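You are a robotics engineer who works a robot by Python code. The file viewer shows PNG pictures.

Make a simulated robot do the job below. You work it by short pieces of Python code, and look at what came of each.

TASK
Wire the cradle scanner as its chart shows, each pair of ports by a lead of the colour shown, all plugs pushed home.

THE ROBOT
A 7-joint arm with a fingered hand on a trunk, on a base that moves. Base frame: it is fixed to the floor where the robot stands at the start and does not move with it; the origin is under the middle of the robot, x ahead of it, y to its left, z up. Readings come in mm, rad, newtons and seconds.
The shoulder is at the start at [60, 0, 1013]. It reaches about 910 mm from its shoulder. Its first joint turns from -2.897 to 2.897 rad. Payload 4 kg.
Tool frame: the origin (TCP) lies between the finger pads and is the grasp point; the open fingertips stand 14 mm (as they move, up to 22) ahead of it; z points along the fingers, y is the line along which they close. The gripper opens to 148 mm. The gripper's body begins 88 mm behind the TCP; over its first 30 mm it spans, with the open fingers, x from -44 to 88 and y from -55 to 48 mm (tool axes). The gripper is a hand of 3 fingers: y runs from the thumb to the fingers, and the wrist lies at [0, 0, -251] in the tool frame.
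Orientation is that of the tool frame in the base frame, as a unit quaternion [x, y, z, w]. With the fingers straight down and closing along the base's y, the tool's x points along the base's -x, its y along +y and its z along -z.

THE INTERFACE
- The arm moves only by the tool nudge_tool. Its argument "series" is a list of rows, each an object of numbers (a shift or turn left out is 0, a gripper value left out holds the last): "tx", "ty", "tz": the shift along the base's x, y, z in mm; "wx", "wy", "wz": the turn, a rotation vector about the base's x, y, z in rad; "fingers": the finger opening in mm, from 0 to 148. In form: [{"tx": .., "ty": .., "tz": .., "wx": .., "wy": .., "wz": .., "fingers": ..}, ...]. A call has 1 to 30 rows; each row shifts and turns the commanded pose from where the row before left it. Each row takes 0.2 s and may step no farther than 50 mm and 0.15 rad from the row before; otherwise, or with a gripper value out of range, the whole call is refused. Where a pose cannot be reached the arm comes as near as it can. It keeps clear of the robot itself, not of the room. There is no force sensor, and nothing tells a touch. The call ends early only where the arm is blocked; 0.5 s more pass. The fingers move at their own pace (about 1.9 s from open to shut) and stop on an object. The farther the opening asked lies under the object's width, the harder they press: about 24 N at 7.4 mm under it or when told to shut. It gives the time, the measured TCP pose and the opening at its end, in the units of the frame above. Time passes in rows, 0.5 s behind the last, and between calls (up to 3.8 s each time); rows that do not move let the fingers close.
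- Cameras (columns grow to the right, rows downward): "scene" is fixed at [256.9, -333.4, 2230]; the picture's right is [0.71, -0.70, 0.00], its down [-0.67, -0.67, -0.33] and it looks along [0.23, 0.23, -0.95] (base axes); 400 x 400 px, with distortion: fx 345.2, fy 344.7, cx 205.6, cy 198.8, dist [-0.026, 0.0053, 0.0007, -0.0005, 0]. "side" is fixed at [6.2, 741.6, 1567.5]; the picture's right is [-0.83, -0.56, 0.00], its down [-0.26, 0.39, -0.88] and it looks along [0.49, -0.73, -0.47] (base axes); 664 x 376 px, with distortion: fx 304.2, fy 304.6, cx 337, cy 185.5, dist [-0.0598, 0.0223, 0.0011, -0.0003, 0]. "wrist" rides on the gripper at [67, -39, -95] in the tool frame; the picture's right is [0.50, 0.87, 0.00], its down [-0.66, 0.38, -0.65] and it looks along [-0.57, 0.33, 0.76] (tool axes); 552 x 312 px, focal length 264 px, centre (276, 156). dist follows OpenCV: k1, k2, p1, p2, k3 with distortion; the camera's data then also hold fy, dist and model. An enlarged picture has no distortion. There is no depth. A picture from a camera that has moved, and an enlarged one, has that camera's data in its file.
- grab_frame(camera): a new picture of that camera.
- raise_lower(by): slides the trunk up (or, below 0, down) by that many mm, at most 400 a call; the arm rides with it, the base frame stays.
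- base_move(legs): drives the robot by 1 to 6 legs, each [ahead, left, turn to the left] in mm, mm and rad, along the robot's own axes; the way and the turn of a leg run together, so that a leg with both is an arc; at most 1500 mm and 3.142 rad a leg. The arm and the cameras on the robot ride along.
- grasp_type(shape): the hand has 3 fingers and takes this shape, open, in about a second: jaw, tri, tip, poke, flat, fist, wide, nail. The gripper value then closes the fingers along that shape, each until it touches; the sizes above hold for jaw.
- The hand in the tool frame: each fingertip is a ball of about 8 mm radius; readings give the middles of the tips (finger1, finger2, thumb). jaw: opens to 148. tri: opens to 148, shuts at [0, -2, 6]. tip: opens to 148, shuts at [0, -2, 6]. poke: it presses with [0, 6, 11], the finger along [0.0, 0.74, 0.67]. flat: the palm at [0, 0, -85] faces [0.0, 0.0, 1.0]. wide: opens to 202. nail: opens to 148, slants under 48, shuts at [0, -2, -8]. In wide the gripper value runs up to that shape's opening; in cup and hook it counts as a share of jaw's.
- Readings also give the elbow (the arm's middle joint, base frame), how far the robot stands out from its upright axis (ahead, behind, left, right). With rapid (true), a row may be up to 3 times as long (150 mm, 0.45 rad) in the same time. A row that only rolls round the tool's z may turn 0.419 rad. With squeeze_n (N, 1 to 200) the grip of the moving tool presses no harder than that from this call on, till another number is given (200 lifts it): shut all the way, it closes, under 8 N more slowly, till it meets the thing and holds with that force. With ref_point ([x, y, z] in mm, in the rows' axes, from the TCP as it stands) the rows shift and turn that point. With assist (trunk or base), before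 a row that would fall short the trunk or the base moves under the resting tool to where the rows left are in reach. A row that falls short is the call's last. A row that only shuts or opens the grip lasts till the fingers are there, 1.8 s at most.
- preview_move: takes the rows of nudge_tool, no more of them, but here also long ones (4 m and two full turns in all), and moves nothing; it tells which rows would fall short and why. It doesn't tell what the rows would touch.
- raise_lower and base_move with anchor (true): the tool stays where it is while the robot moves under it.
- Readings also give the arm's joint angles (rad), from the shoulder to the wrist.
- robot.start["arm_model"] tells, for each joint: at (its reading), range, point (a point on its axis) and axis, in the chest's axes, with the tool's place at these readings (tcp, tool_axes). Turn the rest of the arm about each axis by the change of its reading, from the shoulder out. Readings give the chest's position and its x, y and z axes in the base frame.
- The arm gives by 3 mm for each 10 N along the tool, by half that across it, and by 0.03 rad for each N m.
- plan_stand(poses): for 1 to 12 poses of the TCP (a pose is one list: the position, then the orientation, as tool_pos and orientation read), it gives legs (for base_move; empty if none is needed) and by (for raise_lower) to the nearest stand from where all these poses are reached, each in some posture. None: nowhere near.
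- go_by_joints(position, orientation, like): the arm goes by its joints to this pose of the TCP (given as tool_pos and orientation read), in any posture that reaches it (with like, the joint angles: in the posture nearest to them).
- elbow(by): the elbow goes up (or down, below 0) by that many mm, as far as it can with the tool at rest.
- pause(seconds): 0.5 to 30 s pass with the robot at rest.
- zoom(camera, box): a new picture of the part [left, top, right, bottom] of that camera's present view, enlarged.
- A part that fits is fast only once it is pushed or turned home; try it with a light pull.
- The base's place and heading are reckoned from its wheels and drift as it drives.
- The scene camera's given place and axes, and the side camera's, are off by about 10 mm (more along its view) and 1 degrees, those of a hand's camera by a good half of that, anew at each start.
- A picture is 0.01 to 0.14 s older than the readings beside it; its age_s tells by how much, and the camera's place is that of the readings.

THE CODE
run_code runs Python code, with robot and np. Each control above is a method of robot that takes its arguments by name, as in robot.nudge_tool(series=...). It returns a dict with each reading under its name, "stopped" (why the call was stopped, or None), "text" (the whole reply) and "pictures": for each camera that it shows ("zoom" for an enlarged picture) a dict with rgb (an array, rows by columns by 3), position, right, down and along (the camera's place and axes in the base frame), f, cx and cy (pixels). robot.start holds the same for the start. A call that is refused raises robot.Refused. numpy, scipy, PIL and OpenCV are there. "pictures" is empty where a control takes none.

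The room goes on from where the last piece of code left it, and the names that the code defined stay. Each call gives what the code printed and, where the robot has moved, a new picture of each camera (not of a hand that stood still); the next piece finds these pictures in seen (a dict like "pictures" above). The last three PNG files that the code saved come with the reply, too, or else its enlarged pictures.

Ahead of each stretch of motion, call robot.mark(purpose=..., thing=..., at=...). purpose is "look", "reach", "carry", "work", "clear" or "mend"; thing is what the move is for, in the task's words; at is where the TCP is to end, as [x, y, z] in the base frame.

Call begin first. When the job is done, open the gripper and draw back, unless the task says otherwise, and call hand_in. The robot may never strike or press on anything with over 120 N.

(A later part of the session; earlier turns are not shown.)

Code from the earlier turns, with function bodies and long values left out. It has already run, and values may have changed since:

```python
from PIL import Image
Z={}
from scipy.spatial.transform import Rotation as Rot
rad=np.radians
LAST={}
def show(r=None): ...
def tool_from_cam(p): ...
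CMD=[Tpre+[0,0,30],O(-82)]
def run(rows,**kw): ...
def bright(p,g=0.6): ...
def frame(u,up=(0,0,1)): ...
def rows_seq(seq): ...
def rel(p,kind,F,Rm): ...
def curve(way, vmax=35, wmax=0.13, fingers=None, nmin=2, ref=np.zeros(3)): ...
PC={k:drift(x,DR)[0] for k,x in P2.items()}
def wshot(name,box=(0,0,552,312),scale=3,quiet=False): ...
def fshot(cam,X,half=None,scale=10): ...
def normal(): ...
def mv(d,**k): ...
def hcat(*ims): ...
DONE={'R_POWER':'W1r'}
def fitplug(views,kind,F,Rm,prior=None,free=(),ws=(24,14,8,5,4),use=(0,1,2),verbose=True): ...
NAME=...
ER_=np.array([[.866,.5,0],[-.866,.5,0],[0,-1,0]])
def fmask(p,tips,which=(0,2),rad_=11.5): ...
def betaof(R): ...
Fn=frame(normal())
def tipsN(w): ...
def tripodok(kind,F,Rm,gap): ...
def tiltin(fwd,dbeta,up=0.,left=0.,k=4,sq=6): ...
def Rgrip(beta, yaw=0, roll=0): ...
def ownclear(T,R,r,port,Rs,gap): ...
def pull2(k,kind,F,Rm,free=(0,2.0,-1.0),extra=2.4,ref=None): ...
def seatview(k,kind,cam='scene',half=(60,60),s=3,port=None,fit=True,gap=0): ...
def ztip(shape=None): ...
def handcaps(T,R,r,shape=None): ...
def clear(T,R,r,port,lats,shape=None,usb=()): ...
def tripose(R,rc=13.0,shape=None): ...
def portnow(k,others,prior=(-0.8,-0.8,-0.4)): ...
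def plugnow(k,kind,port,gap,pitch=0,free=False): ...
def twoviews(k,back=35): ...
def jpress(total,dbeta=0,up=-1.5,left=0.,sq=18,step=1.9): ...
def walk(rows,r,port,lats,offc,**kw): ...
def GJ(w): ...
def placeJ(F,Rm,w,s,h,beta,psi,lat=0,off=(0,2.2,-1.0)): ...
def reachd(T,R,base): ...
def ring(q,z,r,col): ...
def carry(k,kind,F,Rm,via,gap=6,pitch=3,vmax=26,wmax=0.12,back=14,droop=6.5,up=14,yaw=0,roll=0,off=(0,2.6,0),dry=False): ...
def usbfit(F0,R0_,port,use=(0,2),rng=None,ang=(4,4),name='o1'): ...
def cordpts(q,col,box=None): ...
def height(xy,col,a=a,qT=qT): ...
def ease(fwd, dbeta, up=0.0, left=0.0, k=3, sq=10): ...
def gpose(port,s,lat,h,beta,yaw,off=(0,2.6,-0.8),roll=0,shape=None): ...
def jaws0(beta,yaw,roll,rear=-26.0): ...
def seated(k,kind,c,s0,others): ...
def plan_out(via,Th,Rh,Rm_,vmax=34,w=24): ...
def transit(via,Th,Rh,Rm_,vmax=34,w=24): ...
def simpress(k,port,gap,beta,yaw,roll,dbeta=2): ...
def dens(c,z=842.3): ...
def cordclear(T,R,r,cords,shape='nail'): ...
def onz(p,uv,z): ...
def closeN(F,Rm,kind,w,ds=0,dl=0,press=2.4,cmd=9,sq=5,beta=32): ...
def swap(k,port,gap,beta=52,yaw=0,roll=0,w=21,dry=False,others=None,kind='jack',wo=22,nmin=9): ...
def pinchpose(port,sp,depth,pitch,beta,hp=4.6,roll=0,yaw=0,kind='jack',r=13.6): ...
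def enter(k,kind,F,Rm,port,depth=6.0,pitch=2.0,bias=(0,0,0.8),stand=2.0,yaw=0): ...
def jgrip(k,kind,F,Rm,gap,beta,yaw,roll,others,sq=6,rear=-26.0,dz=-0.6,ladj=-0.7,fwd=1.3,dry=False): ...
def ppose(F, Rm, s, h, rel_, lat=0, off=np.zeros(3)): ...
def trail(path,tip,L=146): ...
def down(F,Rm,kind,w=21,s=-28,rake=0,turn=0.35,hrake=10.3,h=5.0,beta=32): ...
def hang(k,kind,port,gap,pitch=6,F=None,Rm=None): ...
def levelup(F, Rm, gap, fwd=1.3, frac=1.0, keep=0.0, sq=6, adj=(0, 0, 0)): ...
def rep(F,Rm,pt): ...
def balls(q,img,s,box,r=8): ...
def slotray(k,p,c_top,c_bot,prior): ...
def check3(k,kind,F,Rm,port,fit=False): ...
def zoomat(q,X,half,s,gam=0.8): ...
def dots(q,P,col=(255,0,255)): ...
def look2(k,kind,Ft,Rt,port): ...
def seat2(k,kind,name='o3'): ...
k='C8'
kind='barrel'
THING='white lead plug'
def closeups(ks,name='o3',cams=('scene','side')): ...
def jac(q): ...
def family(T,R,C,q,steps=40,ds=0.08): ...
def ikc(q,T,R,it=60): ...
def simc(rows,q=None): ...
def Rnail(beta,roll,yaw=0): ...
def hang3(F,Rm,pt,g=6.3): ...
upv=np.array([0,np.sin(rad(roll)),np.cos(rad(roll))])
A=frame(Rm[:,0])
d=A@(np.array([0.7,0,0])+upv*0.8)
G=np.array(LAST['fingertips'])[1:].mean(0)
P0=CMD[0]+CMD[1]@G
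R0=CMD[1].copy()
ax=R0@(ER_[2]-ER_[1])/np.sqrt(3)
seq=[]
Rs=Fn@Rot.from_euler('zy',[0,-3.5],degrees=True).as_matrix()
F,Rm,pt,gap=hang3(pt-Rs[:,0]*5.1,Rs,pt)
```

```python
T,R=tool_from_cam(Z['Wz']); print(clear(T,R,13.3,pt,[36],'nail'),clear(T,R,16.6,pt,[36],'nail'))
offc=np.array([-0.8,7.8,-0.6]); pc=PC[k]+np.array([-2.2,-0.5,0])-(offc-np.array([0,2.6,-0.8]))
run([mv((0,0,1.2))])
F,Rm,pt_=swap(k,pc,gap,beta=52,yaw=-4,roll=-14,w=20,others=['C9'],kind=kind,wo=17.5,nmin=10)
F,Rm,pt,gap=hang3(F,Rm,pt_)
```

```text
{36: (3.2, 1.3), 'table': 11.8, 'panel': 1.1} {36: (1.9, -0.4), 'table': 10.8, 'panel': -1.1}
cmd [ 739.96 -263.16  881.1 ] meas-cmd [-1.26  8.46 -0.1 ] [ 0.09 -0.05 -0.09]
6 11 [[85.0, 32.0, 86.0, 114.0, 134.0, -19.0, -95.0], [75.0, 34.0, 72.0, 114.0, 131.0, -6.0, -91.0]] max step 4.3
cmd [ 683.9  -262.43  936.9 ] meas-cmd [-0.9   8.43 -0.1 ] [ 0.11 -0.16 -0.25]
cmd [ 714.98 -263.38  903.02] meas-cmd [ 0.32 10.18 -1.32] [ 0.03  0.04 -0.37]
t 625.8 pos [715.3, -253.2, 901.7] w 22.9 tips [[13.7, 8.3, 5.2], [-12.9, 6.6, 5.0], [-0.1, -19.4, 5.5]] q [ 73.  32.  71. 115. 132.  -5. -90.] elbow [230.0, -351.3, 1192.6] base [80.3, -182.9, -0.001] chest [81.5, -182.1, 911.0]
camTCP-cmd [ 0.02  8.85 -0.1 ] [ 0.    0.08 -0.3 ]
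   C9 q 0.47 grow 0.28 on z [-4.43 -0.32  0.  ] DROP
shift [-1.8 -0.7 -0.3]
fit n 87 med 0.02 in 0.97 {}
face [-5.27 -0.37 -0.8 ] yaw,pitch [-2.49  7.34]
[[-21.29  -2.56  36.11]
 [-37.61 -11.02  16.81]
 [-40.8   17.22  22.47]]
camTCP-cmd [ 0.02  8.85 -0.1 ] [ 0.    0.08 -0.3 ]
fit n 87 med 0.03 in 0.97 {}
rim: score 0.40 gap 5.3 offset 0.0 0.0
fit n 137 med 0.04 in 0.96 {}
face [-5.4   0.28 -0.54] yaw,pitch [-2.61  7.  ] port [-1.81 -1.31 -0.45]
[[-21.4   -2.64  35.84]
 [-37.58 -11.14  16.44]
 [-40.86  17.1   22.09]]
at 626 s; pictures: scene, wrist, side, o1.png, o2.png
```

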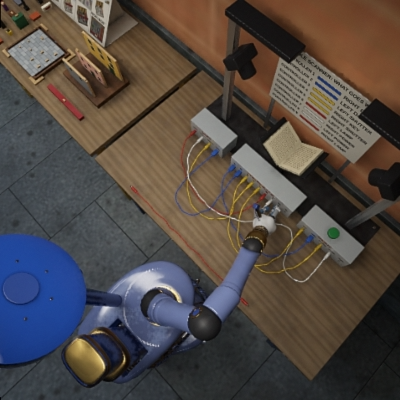

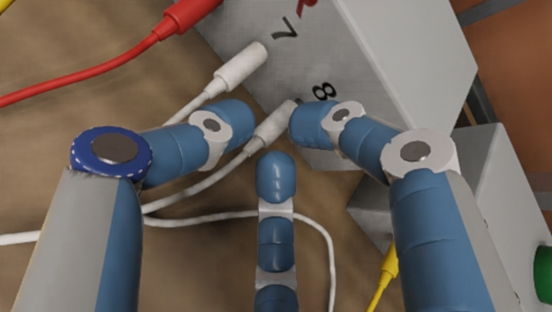

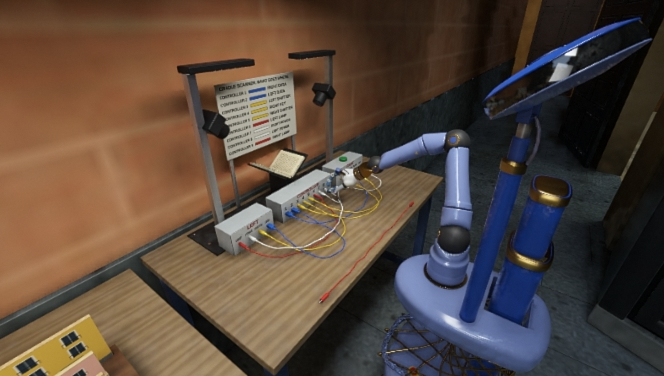

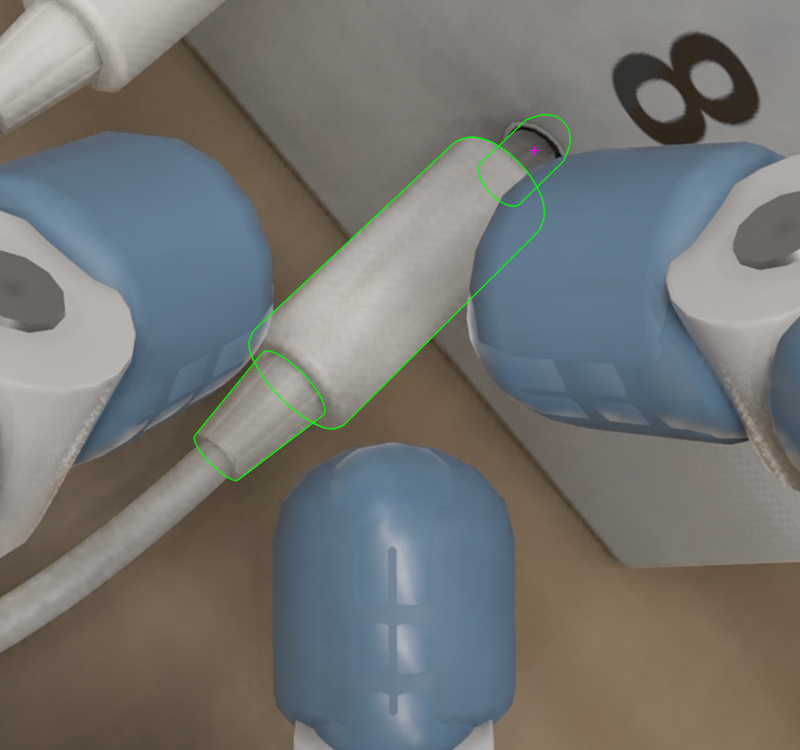

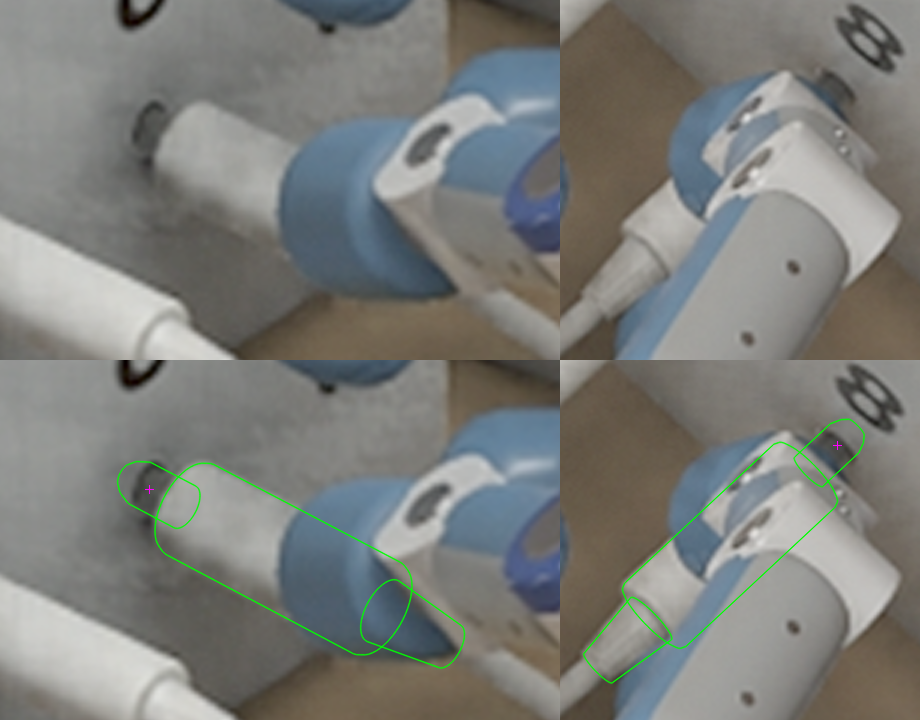

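```python
def ppose2(F,Rm,s,h,rel_,yaw,roll,lat=0,off=np.zeros(3)):
    A=frame(Rm[:,0]); R0_=Rgrip(rel_,yaw,roll); c=tripose(R0_,shape='jaw')[0]; R_=A@Fn.T@R0_
    upv=np.array([0,np.sin(rad(roll)),np.cos(rad(roll))]); lv=np.array([0,np.cos(rad(roll)),-np.sin(rad(roll))])
    return F+A@(np.array([s,0,0.])+upv*h+lv*lat)-R_@c-off,R_
off=np.array([-0.5,8.2,-0.5]); yaw,roll=-5,-14; s0=jaws0(45.5,yaw,roll,-27.0); print(s0)
Ta,Ra=ppose2(F,Rm,s0-5,8,45.5,yaw,roll,off=off); Tb,Rb=ppose2(F,Rm,s0,0.6,45.5,yaw,roll,off=off)
print(clear(Tb+off,Rb,17.7,pt,[36],'jaw'))
robot.mark(purpose='reach',thing=THING+' in '+NAME[k],at=Tb.tolist())
rows=curve([(Ta,Ra),(Tb,Rb)],vmax=7,wmax=0.1); print(simc(rows)[-1].round(0))
run(rows); show(); F,Rm,pt,gap=hang3(F,Rm,pt)
def tric(F,Rm,yaw,roll):
    T,R=tool_from_cam(Z['Wz']); c=tripose(Rgrip(45.5,yaw,roll),shape='jaw')[0]; x=(T+R@c-F)@frame(Rm[:,0]); print('tripod centre in plug axes',x); return x
x=tric(F,Rm,yaw,roll)
```

```text
-23.117434078103404
{36: (1.5, -1.9), 'table': 20.1, 'panel': 7.4}
[  67.   33.   63.  113.  131.   -1.  -90.    0.  248. -351. 1184.]
cmd [ 729.4  -263.71  883.67] meas-cmd [-0.3   9.01 -1.17] [-0.08 -0.03 -0.27]
t 627.3 pos [729.1, -254.7, 882.5] w 19.7 tips [[15.1, 8.6, 5.9], [-15.1, 8.8, 5.7], [-0.3, -17.5, 6.4]] q [ 65.  31.  60. 114. 131.   0. -89.] elbow [252.8, -341.6, 1191.7] base [80.3, -182.9, -0.001] chest [81.5, -182.2, 911.0]
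camTCP-cmd [ 0.14  8.7  -1.55] [-0.15  0.1  -0.25]
fit n 120 med 0.45 in 0.94 {}
rim: score 0.01 gap 9.6 offset 0.6 0.0
fit n 167 med 0.48 in 0.93 {}
face [-9.64 -0.2  -1.67] yaw,pitch [-2.6  9.1] port [ 2.51  0.11 -1.26]
[[ -7.39  -2.7   16.49]
 [-25.26 -14.56  -4.77]
 [-27.26  14.84   1.79]]
tripod centre in plug axes [-22.35  -0.64   2.2 ]
at 627 s; pictures: scene, wrist, side, o1.png, o2.png
```

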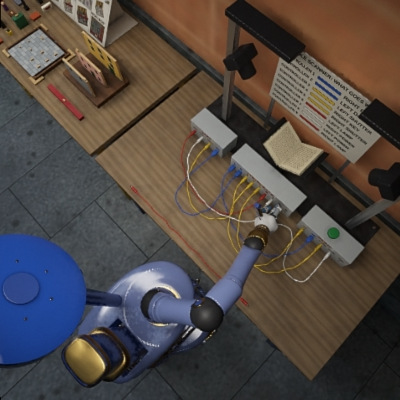

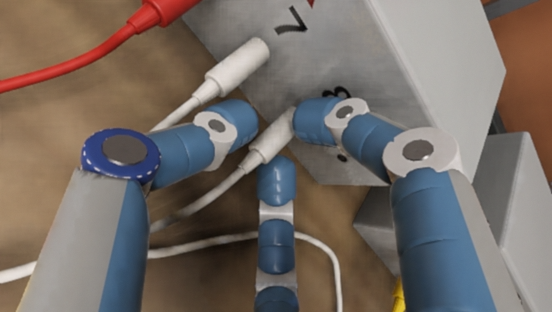

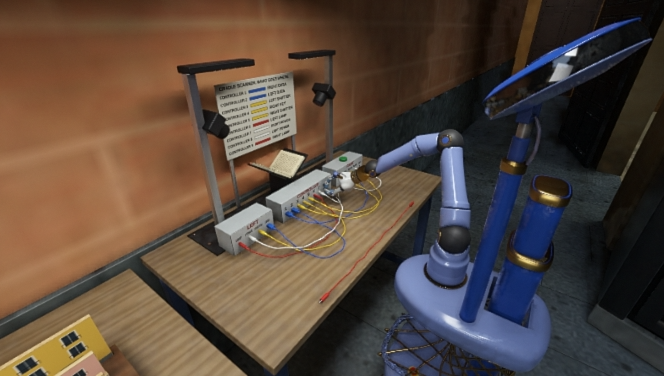

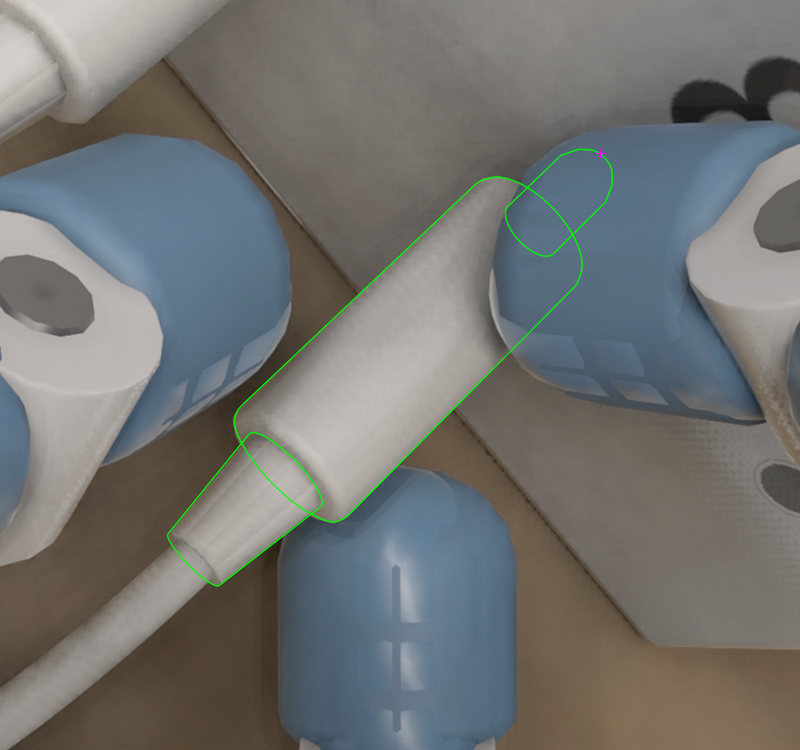

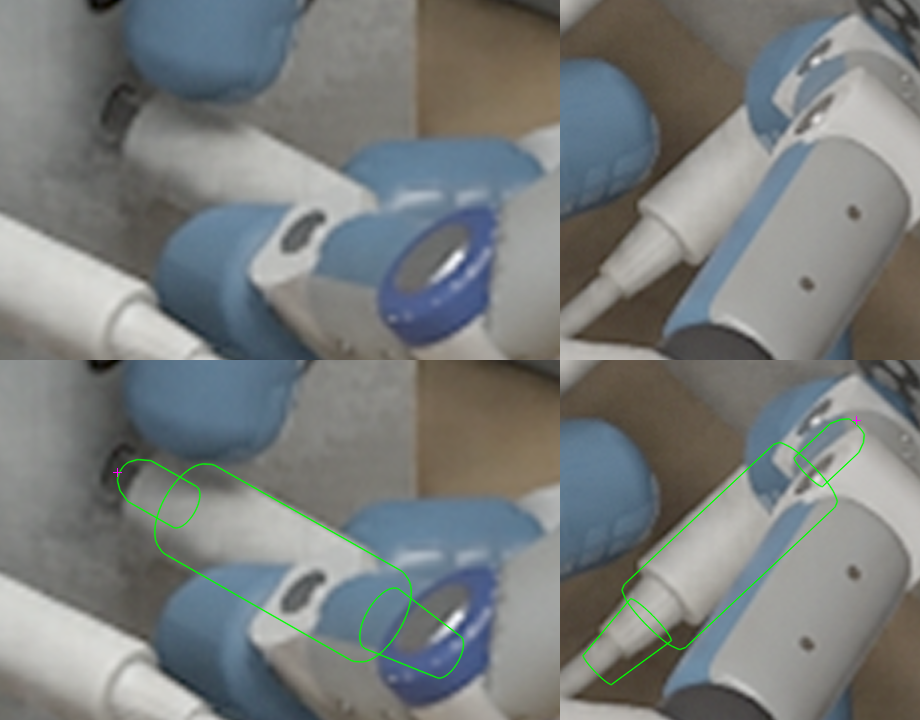

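```python
pt=PC[k]+np.array([-1.8,-0.8,-0.7]); gap=5.3
p=Z['Wz']; m=fmask(p,LAST['fingertips']); Rs=Fn@Rot.from_euler('zy',[-2.6,-7],degrees=True).as_matrix()
F,Rm=fitplug([(p,m,1)],kind,F,Rs,prior=lambda F_,R_: np.r_[np.degrees(Rot.from_matrix(Rs.T@R_).as_rotvec())*1.5,(F_+R_[:,0]*gap-pt)*0.7],ws=(8,5,4),use=(0,2))
print((F-pt)@Fn,np.degrees(Rm[:,0]@Fn)[1:]); print(rel(p,kind,F,Rm)); x=tric(F,Rm,yaw,roll)
```

```text
fit n 121 med 0.43 in 0.93 {}
[-5.27  0.68 -2.57] [-2.78  8.38]
[[ -7.61  -2.63  16.76]
 [-25.19 -14.54  -4.72]
 [-27.36  14.85   1.83]]
tripod centre in plug axes [-22.41  -0.61   2.29]
at 627 s; pictures: none, as the robot has not moved
```

```python
robot.mark(purpose='work',thing=THING+': press it home in '+NAME[k],at=(CMD[0]+normal()*9).tolist())
run([mv((-0.3,0.5,-1.7))])
levelup(F,Rm,gap,fwd=1.3,frac=0.8,keep=0.3)
p=wshot('Wz',(160,60,400,220),6)
F,Rm=plugnow(k,kind,pt,5.0,pitch=1); seat2(k,kind,'o2') if False else twoviews(k,back=28)
```

```text
cmd [ 729.11 -263.21  881.97] meas-cmd [0.79 8.71 0.73] [-0.26  0.05 -0.23]
cmd [ 730.77 -264.42  885.55] meas-cmd [-0.57  9.62 -1.95] [-0.1  -0.51 -0.07]
t 628.9 pos [730.2, -254.8, 883.6] w 10.7 tips [[12.5, 8.2, 6.1], [-12.6, 8.7, 6.2], [-0.2, -12.0, 6.0]] q [ 69.  38.  70. 110. 130. -12. -92.] elbow [249.6, -373.9, 1167.5] base [80.3, -182.9, -0.001] chest [81.3, -182.1, 911.0]
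camTCP-cmd [-0.7   6.96  0.7 ] [-0.26 -0.36 -0.05]
fit n 95 med 0.46 in 0.95 {}
face [-5.29 -1.52  0.77] yaw,pitch [1.16 4.89]
[[ -9.06  -2.27  13.77]
 [-23.95 -11.98  -3.96]
 [-24.78  11.37   2.09]]
at 629 s; pictures: scene, wrist, side, o1.png, o2.png
```

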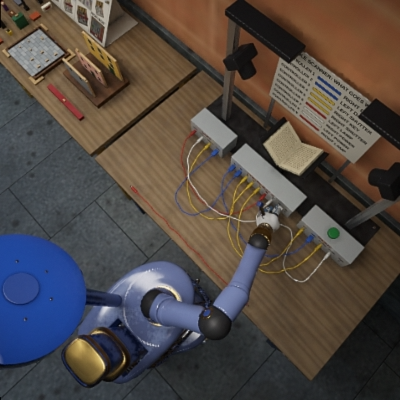

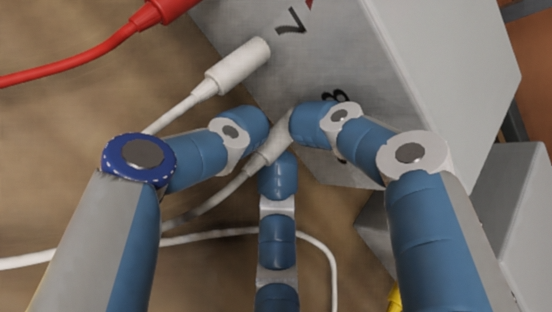

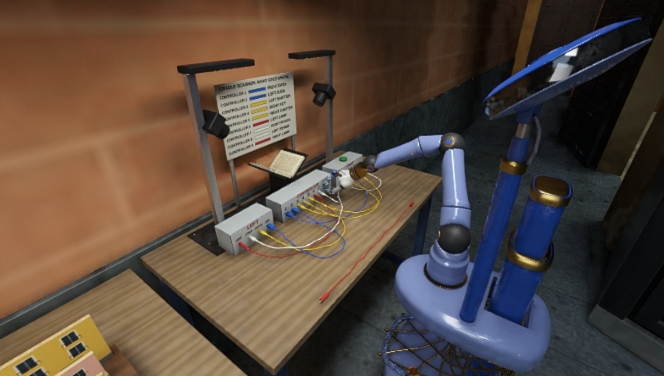

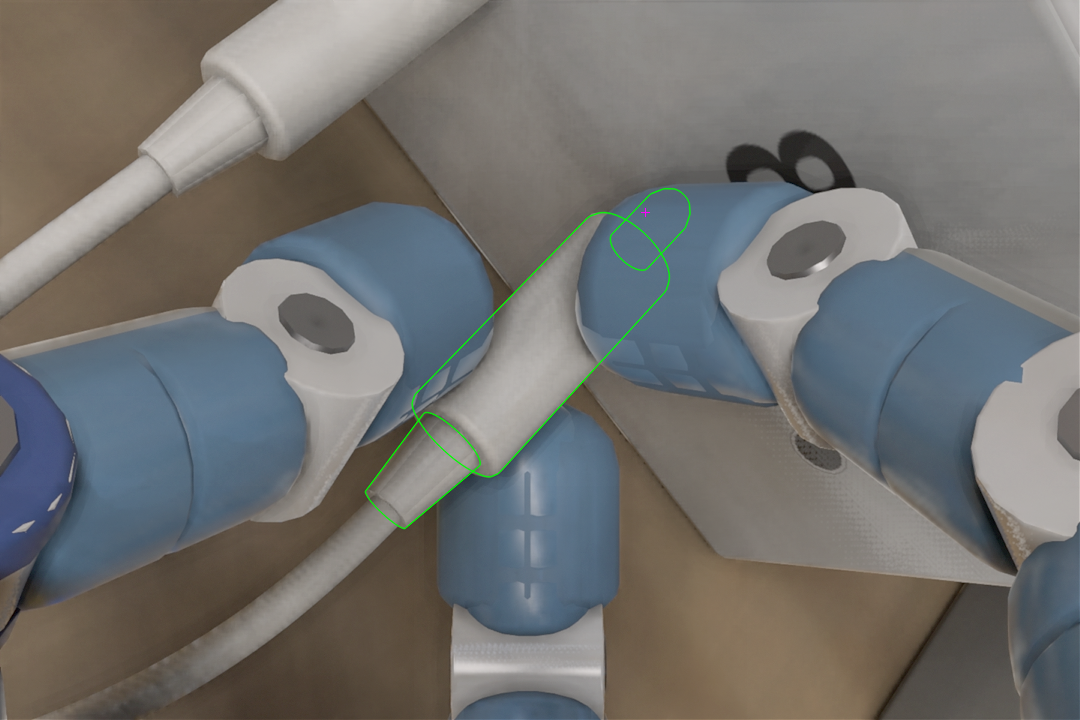

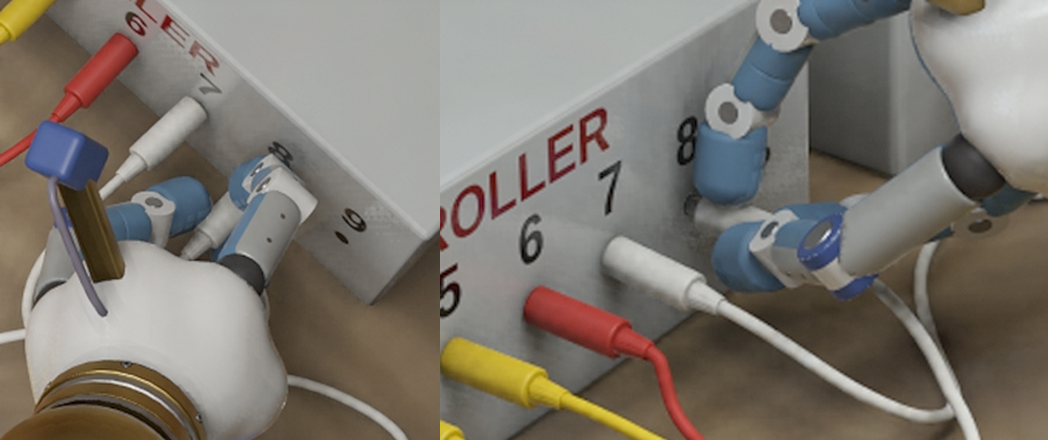

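```python
jpress(10.8,dbeta=2.5,up=0.0,left=0.2,sq=18,step=2.2)
p=wshot('Wz',(160,60,400,220),6)
F,Rm=plugnow(k,kind,pt,0.3,pitch=0); seat2(k,kind)
```

```text
cmd [ 741.18 -264.39  885.53] meas-cmd [-4.38  8.29  1.67] [ 0.05 -0.36 -0.16]
t 630.6 pos [736.8, -256.1, 887.2] w 10.7 tips [[9.1, 5.6, 5.4], [-12.3, 7.1, 5.1], [0.9, -11.4, 5.1]] q [ 68.  37.  67. 110. 129.  -8. -91.] elbow [251.6, -368.2, 1171.0] base [80.2, -182.9, -0.001] chest [80.2, -181.8, 910.9]
camTCP-cmd [-5.13  8.5   3.37] [ 0.06 -0.24 -0.19]
fit n 82 med 0.03 in 0.99 {}
face [-1.1   0.15  0.89] yaw,pitch [ 1.36 -2.52]
[[-12.57  -1.35  12.82]
 [-22.48 -10.54  -3.85]
 [-22.86  11.11   3.05]]
fit n 29 med 0.49 in 1.0 {}
C8 side face [ 0.06  0.08 -0.12] yaw,pitch [-2.73  0.58]
fit n 19 med 0.07 in 1.0 {}
C8 scene face [ 0.26  0.01 -0.  ] yaw,pitch [1.3  0.01]
at 631 s; pictures: scene, wrist, side, o1.png, o3.png
```

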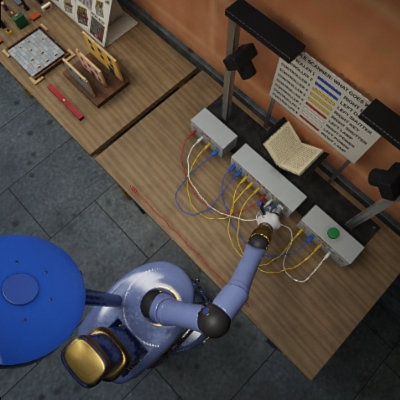

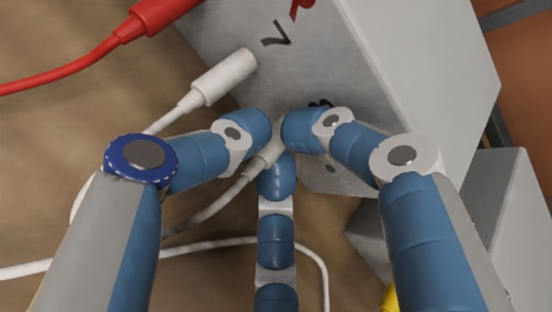

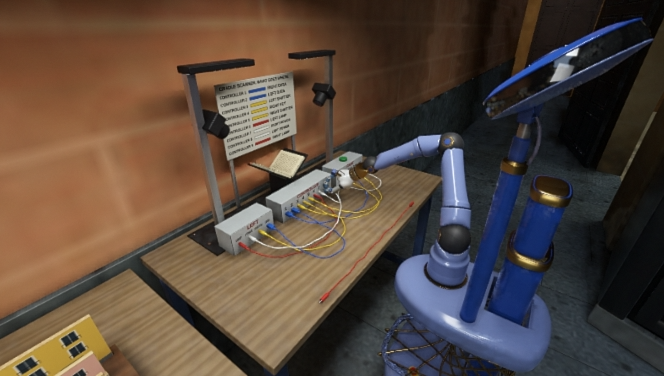

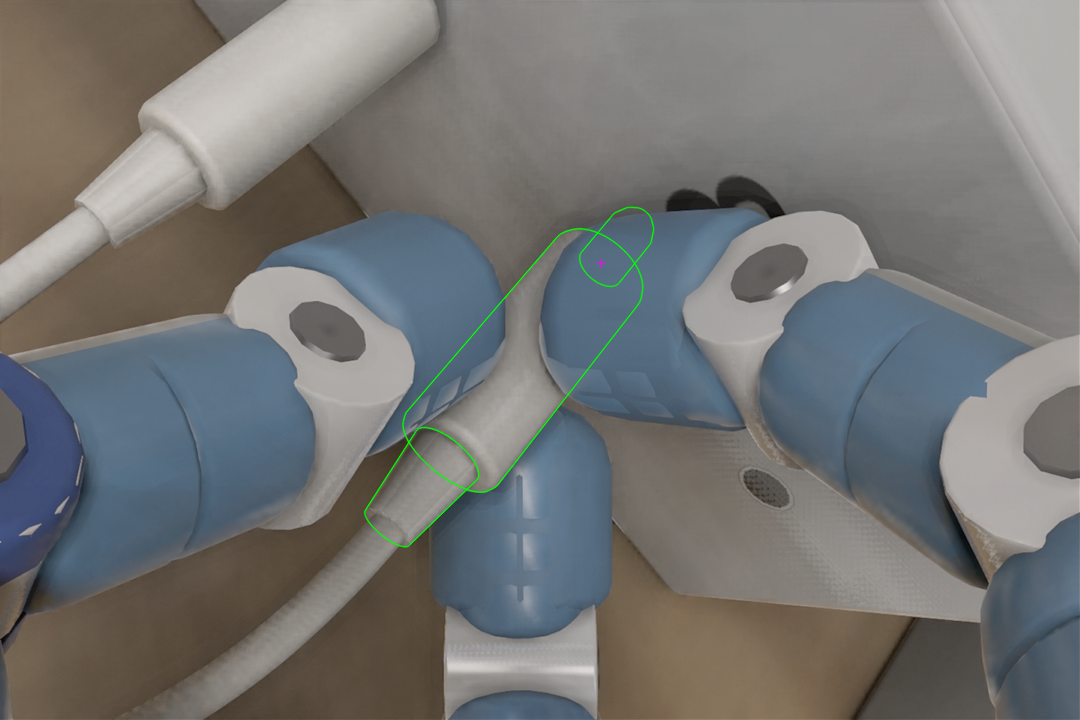

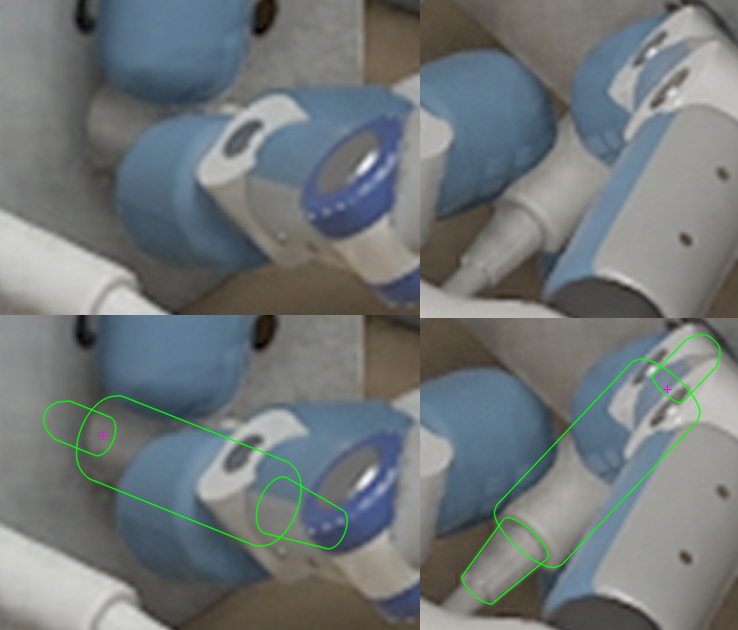

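```python
T,R=tool_from_cam(Z['Wz']); print(clear(T,R,11,pt,[36],'jaw'))
jpress(3.6,dbeta=2.0,up=-2.8,left=0.6,sq=21,step=1.3)
p=wshot('Wz',(160,60,400,220),6)
F,Rm=plugnow(k,kind,pt,0.3,pitch=0)
Image.fromarray(hcat(seatview(k,kind,'side',half=(60,45),s=3.5,fit=False),seatview(k,kind,'scene',half=(53,53),s=3,fit=False))).save('o3.png')
```

```text
{36: (7.1, 8.2), 'table': 29.9, 'panel': 4.1}
cmd [ 744.51 -263.84  882.71] meas-cmd [-5.91  7.94  4.09] [-0.06 -0.51 -0.38]
t 631.7 pos [738.6, -255.9, 886.8] w 11.9 tips [[9.9, 6.1, 3.8], [-11.8, 6.2, 4.8], [0.9, -11.4, 5.1]] q [ 66.  35.  63. 111. 128.  -3. -89.] elbow [253.4, -357.4, 1176.9] base [80.1, -182.9, -0.001] chest [79.0, -181.4, 910.2]
camTCP-cmd [-6.4   7.78  5.43] [-0.14 -0.39 -0.35]
fit n 83 med 0.03 in 0.95 {}
face [ 0.52 -0.38  0.52] yaw,pitch [ 0.22 -1.11]
[[-12.7   -1.68  14.79]
 [-21.84  -9.69  -3.21]
 [-22.33  11.04   3.2 ]]
at 632 s; pictures: scene, wrist, side, o1.png, o3.png
```

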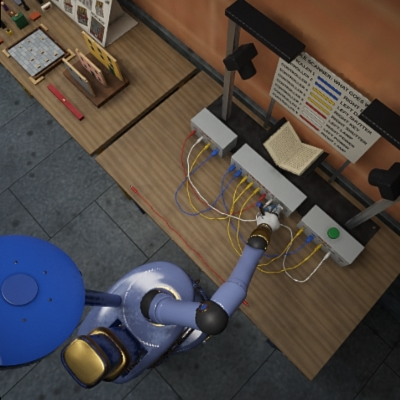

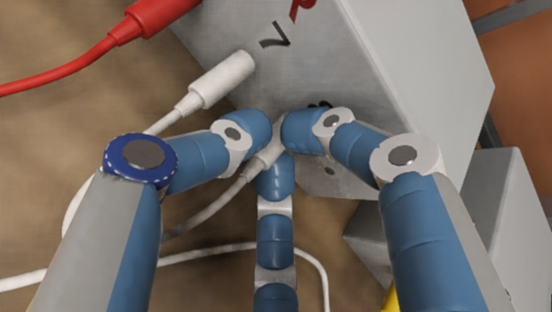

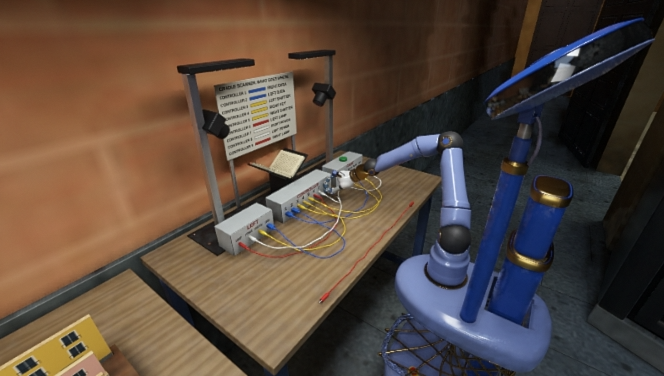

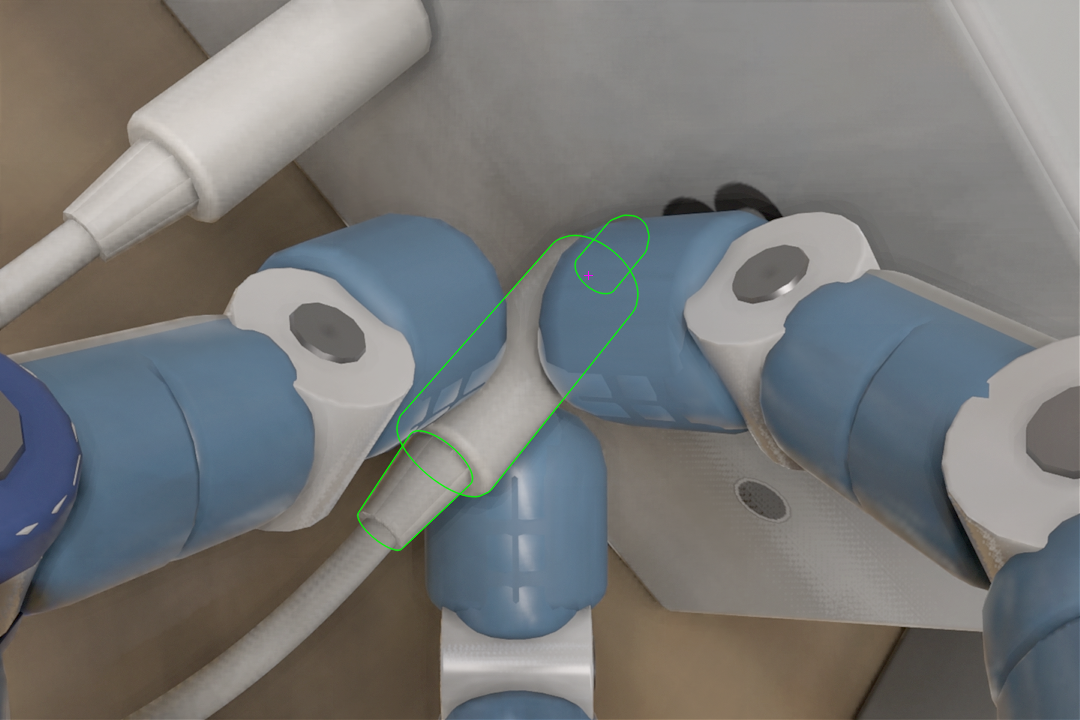

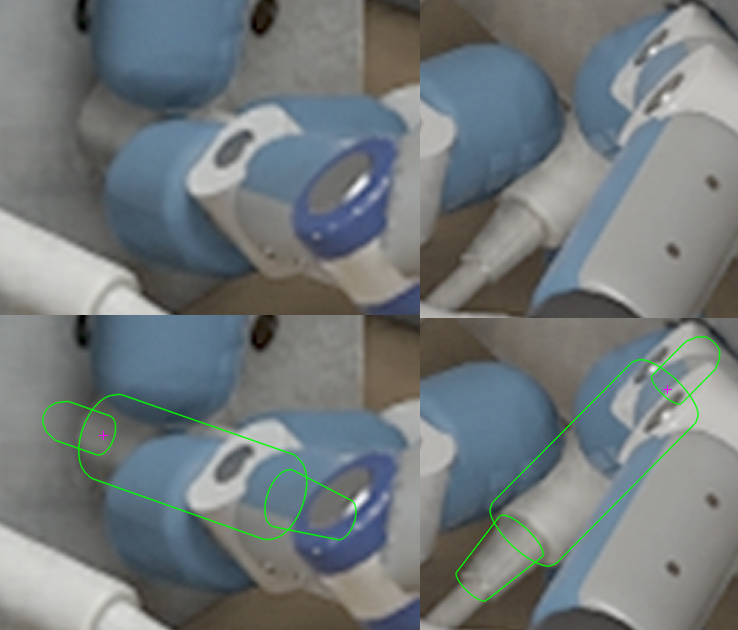

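```python
import inspect
F1,R1=pull2(k,kind,F,Rm,free=(-0.6,8.2,-0.3),extra=4.0)
print(F1-F)
seat2(k,kind)
```

```text
cmd [ 734.83 -264.12  887.77] meas-cmd [2.17 7.62 0.53] [ 0.03 -0.21 -0.2 ]
t 632.7 pos [737.0, -256.5, 888.3] w 11.5 tips [[9.9, 6.1, 3.8], [-10.4, 8.3, 4.9], [-0.3, -10.2, 5.1]] q [ 67.  35.  65. 112. 128.  -3. -89.] elbow [252.9, -361.7, 1180.8] base [80.5, -182.9, -0.001] chest [81.5, -181.3, 911.0]
camTCP-cmd [0.97 7.95 0.51] [ 0.01 -0.24 -0.43]
[-2.34 -0.12  0.08]
fit n 44 med 0.54 in 0.95 {}
C8 side face [ 0.97 -0.03  0.03] yaw,pitch [ 4.28 -0.44]
fit n 55 med 0.41 in 0.91 {}
C8 scene face [ 1.6  -0.27 -0.03] yaw,pitch [ 1.99 -0.24]
at 633 s; pictures: scene, wrist, side, o2.png, o3.png
```

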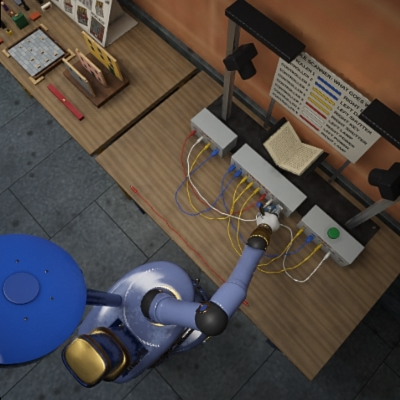

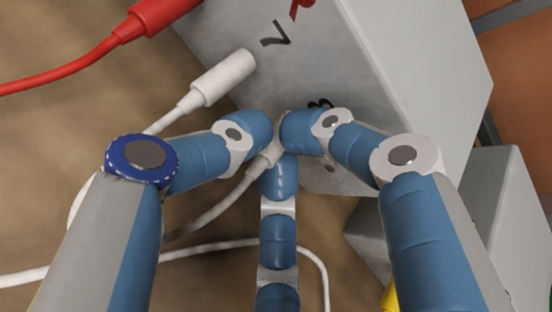

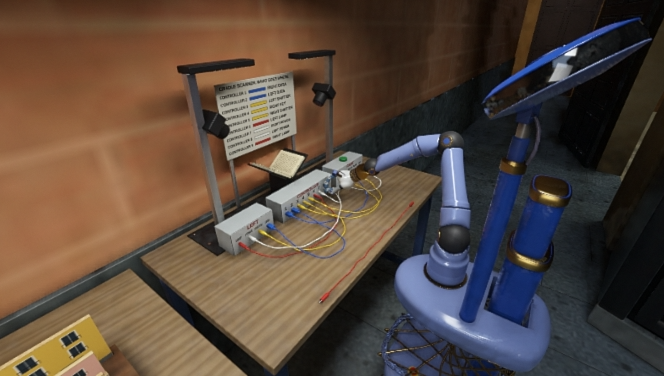

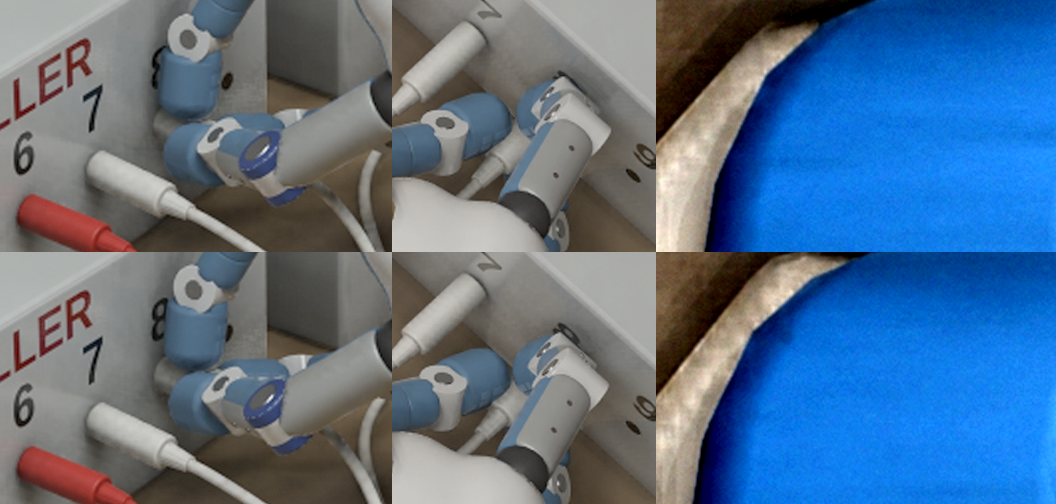

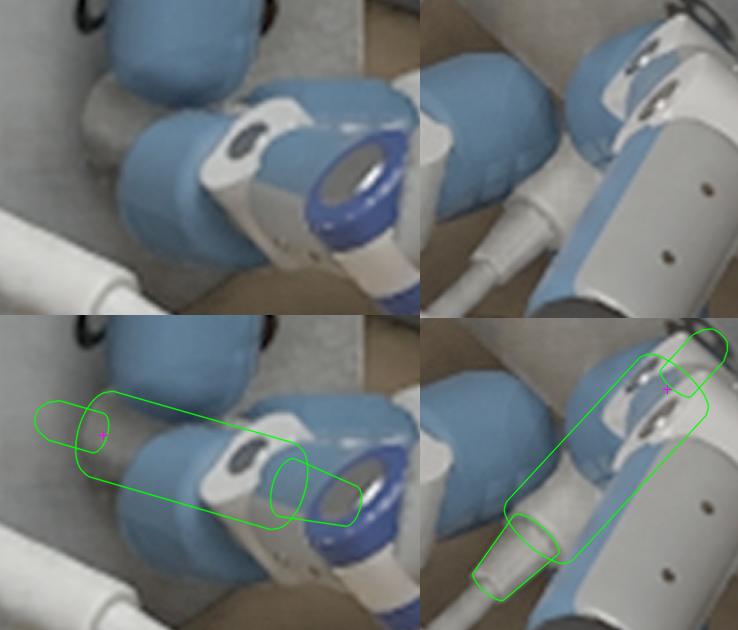

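```python
DONE['C8']='W2r'
print(DONE)
```

```text
{'R_POWER': 'W1r', 'C1': 'B1l', 'C7': 'W1l', 'C3': 'Y1r', 'L_LAMP': 'R1l', 'L_SHUT': 'Y1l', 'C6': 'R1r', 'R_DATA': 'B1r', 'C4': 'Y2l', 'R_KEY': 'Y2r', 'R_SHUT': 'Y3r', 'C5': 'Y3l', 'C2': 'B2r', 'L_DATA': 'B2l', 'L_POWER': 'W2l', 'C8': 'W2r'}
at 633 s; pictures: none, as the robot has not moved
```

```python
T0,R0=CMD[0].copy(),CMD[1].copy(); zt=R0[:,2]
offc=np.array([-0.6,8,-0.3])
print(np.array(LAST['fingertips']))
for r_ in (13,16,18,20): print(r_,clear(T0+offc,R0,r_,PC['C8'],[0,36],shape='jaw'))
```

```text
[[  9.9   6.1   3.8]
 [-10.4   8.3   4.9]
 [ -0.3 -10.2   5.1]]
13 {0: (-3.3, 4.5), 36: (6.9, 6.1), 'table': 27.2, 'panel': 6.7}
16 {0: (-0.7, 6.3), 36: (4.6, 3.5), 'table': 25.4, 'panel': 4.8}
18 {0: (1.1, 7.6), 36: (3.1, 1.9), 'table': 24.3, 'panel': 3.6}
20 {0: (2.9, 9.0), 36: (1.7, 0.3), 'table': 23.1, 'panel': 2.4}
at 633 s; pictures: none, as the robot has not moved
```

```python
a=fshot('side',PC['C6']-normal()*50,half=(60,40),scale=6); b=fshot('scene',PC['C6']-normal()*50,half=(40,40),scale=6)
Image.fromarray(hcat(bright(a,0.8)['rgb'],bright(b,0.8)['rgb'])).save('o1.png')
Image.fromarray(hcat(seatview('C6','barrel','side',half=(60,45),s=3.5),seatview('C6','barrel','scene',half=(53,53),s=3))).save('o2.png')
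for beta in (44,48,52):
  for yaw,roll in ((0,0),(0,-8),(0,8)):
    s0=jaws0(beta,yaw,roll,-27); T_,R_=gpose(PC['C6'],s0,0,0,beta,yaw,off=(0,0,0),roll=roll,shape='jaw')
    print(beta,yaw,roll,round(s0,1),clear(T_,R_,18,PC['C6'],[36,0,-36],shape='jaw'))
```

```text
fit n 64 med 0.09 in 1.0 {}
C6 side face [-0.45  0.02 -0.04] yaw,pitch [-0.94  0.74]
fit n 70 med 0.1 in 1.0 {}
C6 scene face [-0.06 -0.25 -0.04] yaw,pitch [ 2.22 -0.11]
44 0 0 -24.5 {36: (-1.7, -3.2), 0: (1.0, 9.4), -36: (-1.7, -3.2), 'table': 28.4, 'panel': -0.3}
44 0 -8 -24.5 {36: (0.4, 0.0), 0: (1.0, 9.4), -36: (-2.3, -6.2), 'table': 26.3, 'panel': -0.3}
44 0 8 -24.5 {36: (-2.3, -6.2), 0: (1.0, 9.4), -36: (0.4, 0.0), 'table': 26.3, 'panel': -0.3}
48 0 0 -24.1 {36: (-1.9, -4.4), 0: (1.3, 9.4), -36: (-1.9, -4.4), 'table': 27.4, 'panel': 1.5}
48 0 -8 -24.1 {36: (-0.7, -1.7), 0: (1.3, 9.4), -36: (-1.6, -7.9), 'table': 25.3, 'panel': 1.5}
48 0 8 -24.1 {36: (-1.6, -7.9), 0: (1.3, 9.4), -36: (-0.7, -1.7), 'table': 25.3, 'panel': 1.5}
52 0 0 -23.9 {36: (-1.8, -6.2), 0: (1.6, 9.6), -36: (-1.8, -6.2), 'table': 26.5, 'panel': 3.2}
52 0 -8 -23.9 {36: (-1.4, -3.1), 0: (1.6, 9.6), -36: (-0.6, -9.6), 'table': 24.1, 'panel': 3.2}
52 0 8 -23.9 {36: (-0.6, -9.6), 0: (1.6, 9.6), -36: (-1.4, -3.1), 'table': 24.1, 'panel': 3.2}
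at 633 s; pictures: o1.png, o2.png
```

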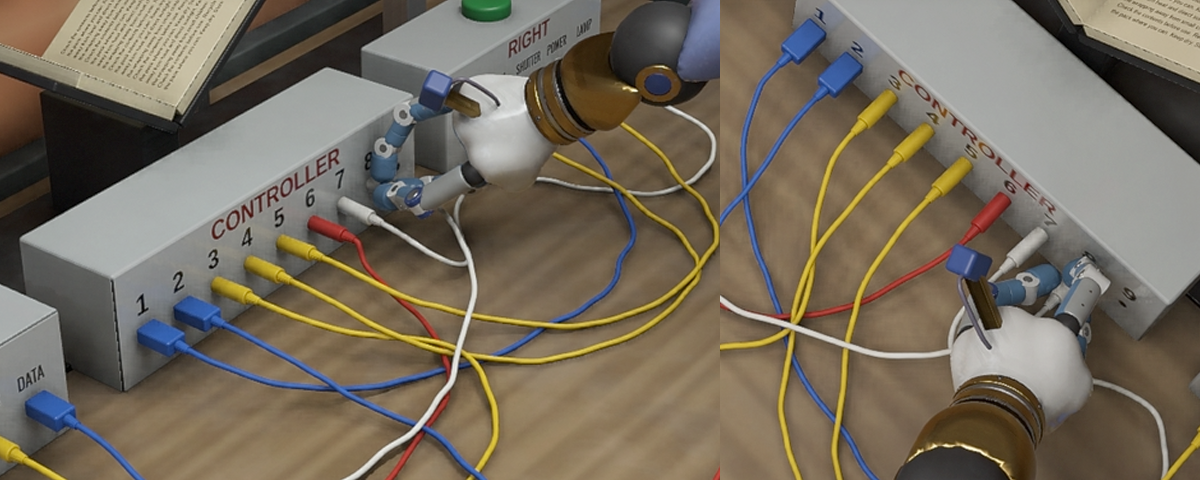

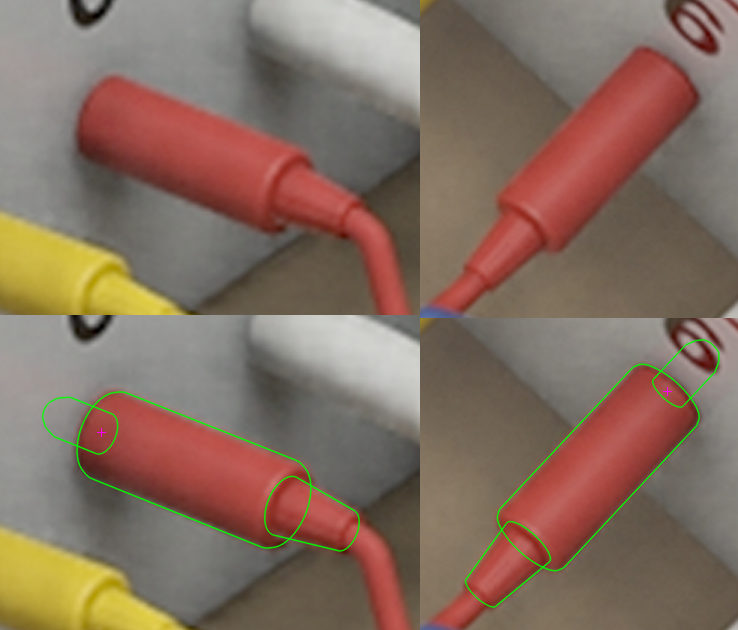

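```python
for beta in (36,40,44,48):
  for hh in (0,3,4.5):
    s0=jaws0(beta,0,0,-35.5); T_,R_=gpose(PC['C6'],s0,0,hh,beta,0,off=(0,0,0),roll=0,shape='jaw')
    c,r_,t=tripose(R_,shape='jaw')
    print(beta,hh,round(s0,1),'r',round(r_,1),'tips',(t+[s0,0,hh]).round(1).tolist(),clear(T_,R_,14,PC['C6'],[36,0],shape='jaw'),clear(T_,R_,16,PC['C6'],[36,0],shape='jaw')[36])
```

```text
36 0 -35.2 r 15.0 tips [[-17.3, -0.0, 13.0], [-35.5, -13.0, -0.2], [-35.5, 13.0, -0.2]] {36: (5.7, 3.6), 0: (-1.9, 3.4), 'table': 32.0, 'panel': 6.9} (4.4, 2.1)
36 3 -35.2 r 15.0 tips [[-17.3, -0.0, 16.0], [-35.5, -13.0, 2.8], [-35.5, 13.0, 2.8]] {36: (7.0, 5.9), 0: (-0.0, 3.7), 'table': 35.0, 'panel': 6.9} (5.5, 4.3)
36 4.5 -35.2 r 15.0 tips [[-17.3, -0.0, 17.5], [-35.5, -13.0, 4.3], [-35.5, 13.0, 4.3]] {36: (7.7, 6.9), 0: (0.3, 4.1), 'table': 36.5, 'panel': 6.9} (6.3, 5.4)
40 0 -33.8 r 14.9 tips [[-18.4, -0.0, 13.0], [-35.5, -12.9, -1.4], [-35.5, 12.9, -1.4]] {36: (5.2, 2.1), 0: (-1.9, 3.4), 'table': 30.8, 'panel': 9.5} (4.0, 0.4)
40 3 -33.8 r 14.9 tips [[-18.4, -0.0, 16.0], [-35.5, -12.9, 1.6], [-35.5, 12.9, 1.6]] {36: (6.3, 4.1), 0: (-0.2, 3.5), 'table': 33.8, 'panel': 9.5} (4.9, 2.6)
40 4.5 -33.8 r 14.9 tips [[-18.4, -0.0, 17.5], [-35.5, -12.9, 3.1], [-35.5, 12.9, 3.1]] {36: (6.9, 5.3), 0: (0.1, 3.8), 'table': 35.3, 'panel': 9.5} (5.5, 3.7)
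44 0 -33.0 r 14.8 tips [[-19.6, -0.0, 13.0], [-35.5, -12.8, -2.4], [-35.5, 12.8, -2.4]] {36: (5.0, 0.8), 0: (-1.8, 3.4), 'table': 29.8, 'panel': 11.0} (3.9, -0.9)
44 3 -33.0 r 14.8 tips [[-19.6, -0.0, 16.0], [-35.5, -12.8, 0.6], [-35.5, 12.8, 0.6]] {36: (5.8, 2.6), 0: (-0.2, 3.3), 'table': 32.8, 'panel': 11.0} (4.5, 0.9)
44 4.5 -33.0 r 14.8 tips [[-19.6, -0.0, 17.5], [-35.5, -12.8, 2.1], [-35.5, 12.8, 2.1]] {36: (6.4, 3.6), 0: (-0.1, 3.5), 'table': 34.3, 'panel': 11.0} (5.0, 2.0)
48 0 -32.6 r 14.5 tips [[-20.9, -0.0, 13.0], [-35.5, -12.6, -3.2], [-35.5, 12.6, -3.2]] {36: (5.0, -0.7), 0: (-1.7, 3.5), 'table': 28.9, 'panel': 12.7} (4.0, -2.3)
48 3 -32.6 r 14.5 tips [[-20.9, -0.0, 16.0], [-35.5, -12.6, -0.2], [-35.5, 12.6, -0.2]] {36: (5.5, 1.3), 0: (-0.2, 3.2), 'table': 31.9, 'panel': 12.7} (4.3, -0.5)
48 4.5 -32.6 r 14.5 tips [[-20.9, -0.0, 17.5], [-35.5, -12.6, 1.3], [-35.5, 12.6, 1.3]] {36: (6.0, 2.2), 0: (-0.1, 3.3), 'table': 33.4, 'panel': 12.7} (4.6, 0.5)
at 633 s; pictures: none, as the robot has not moved
```

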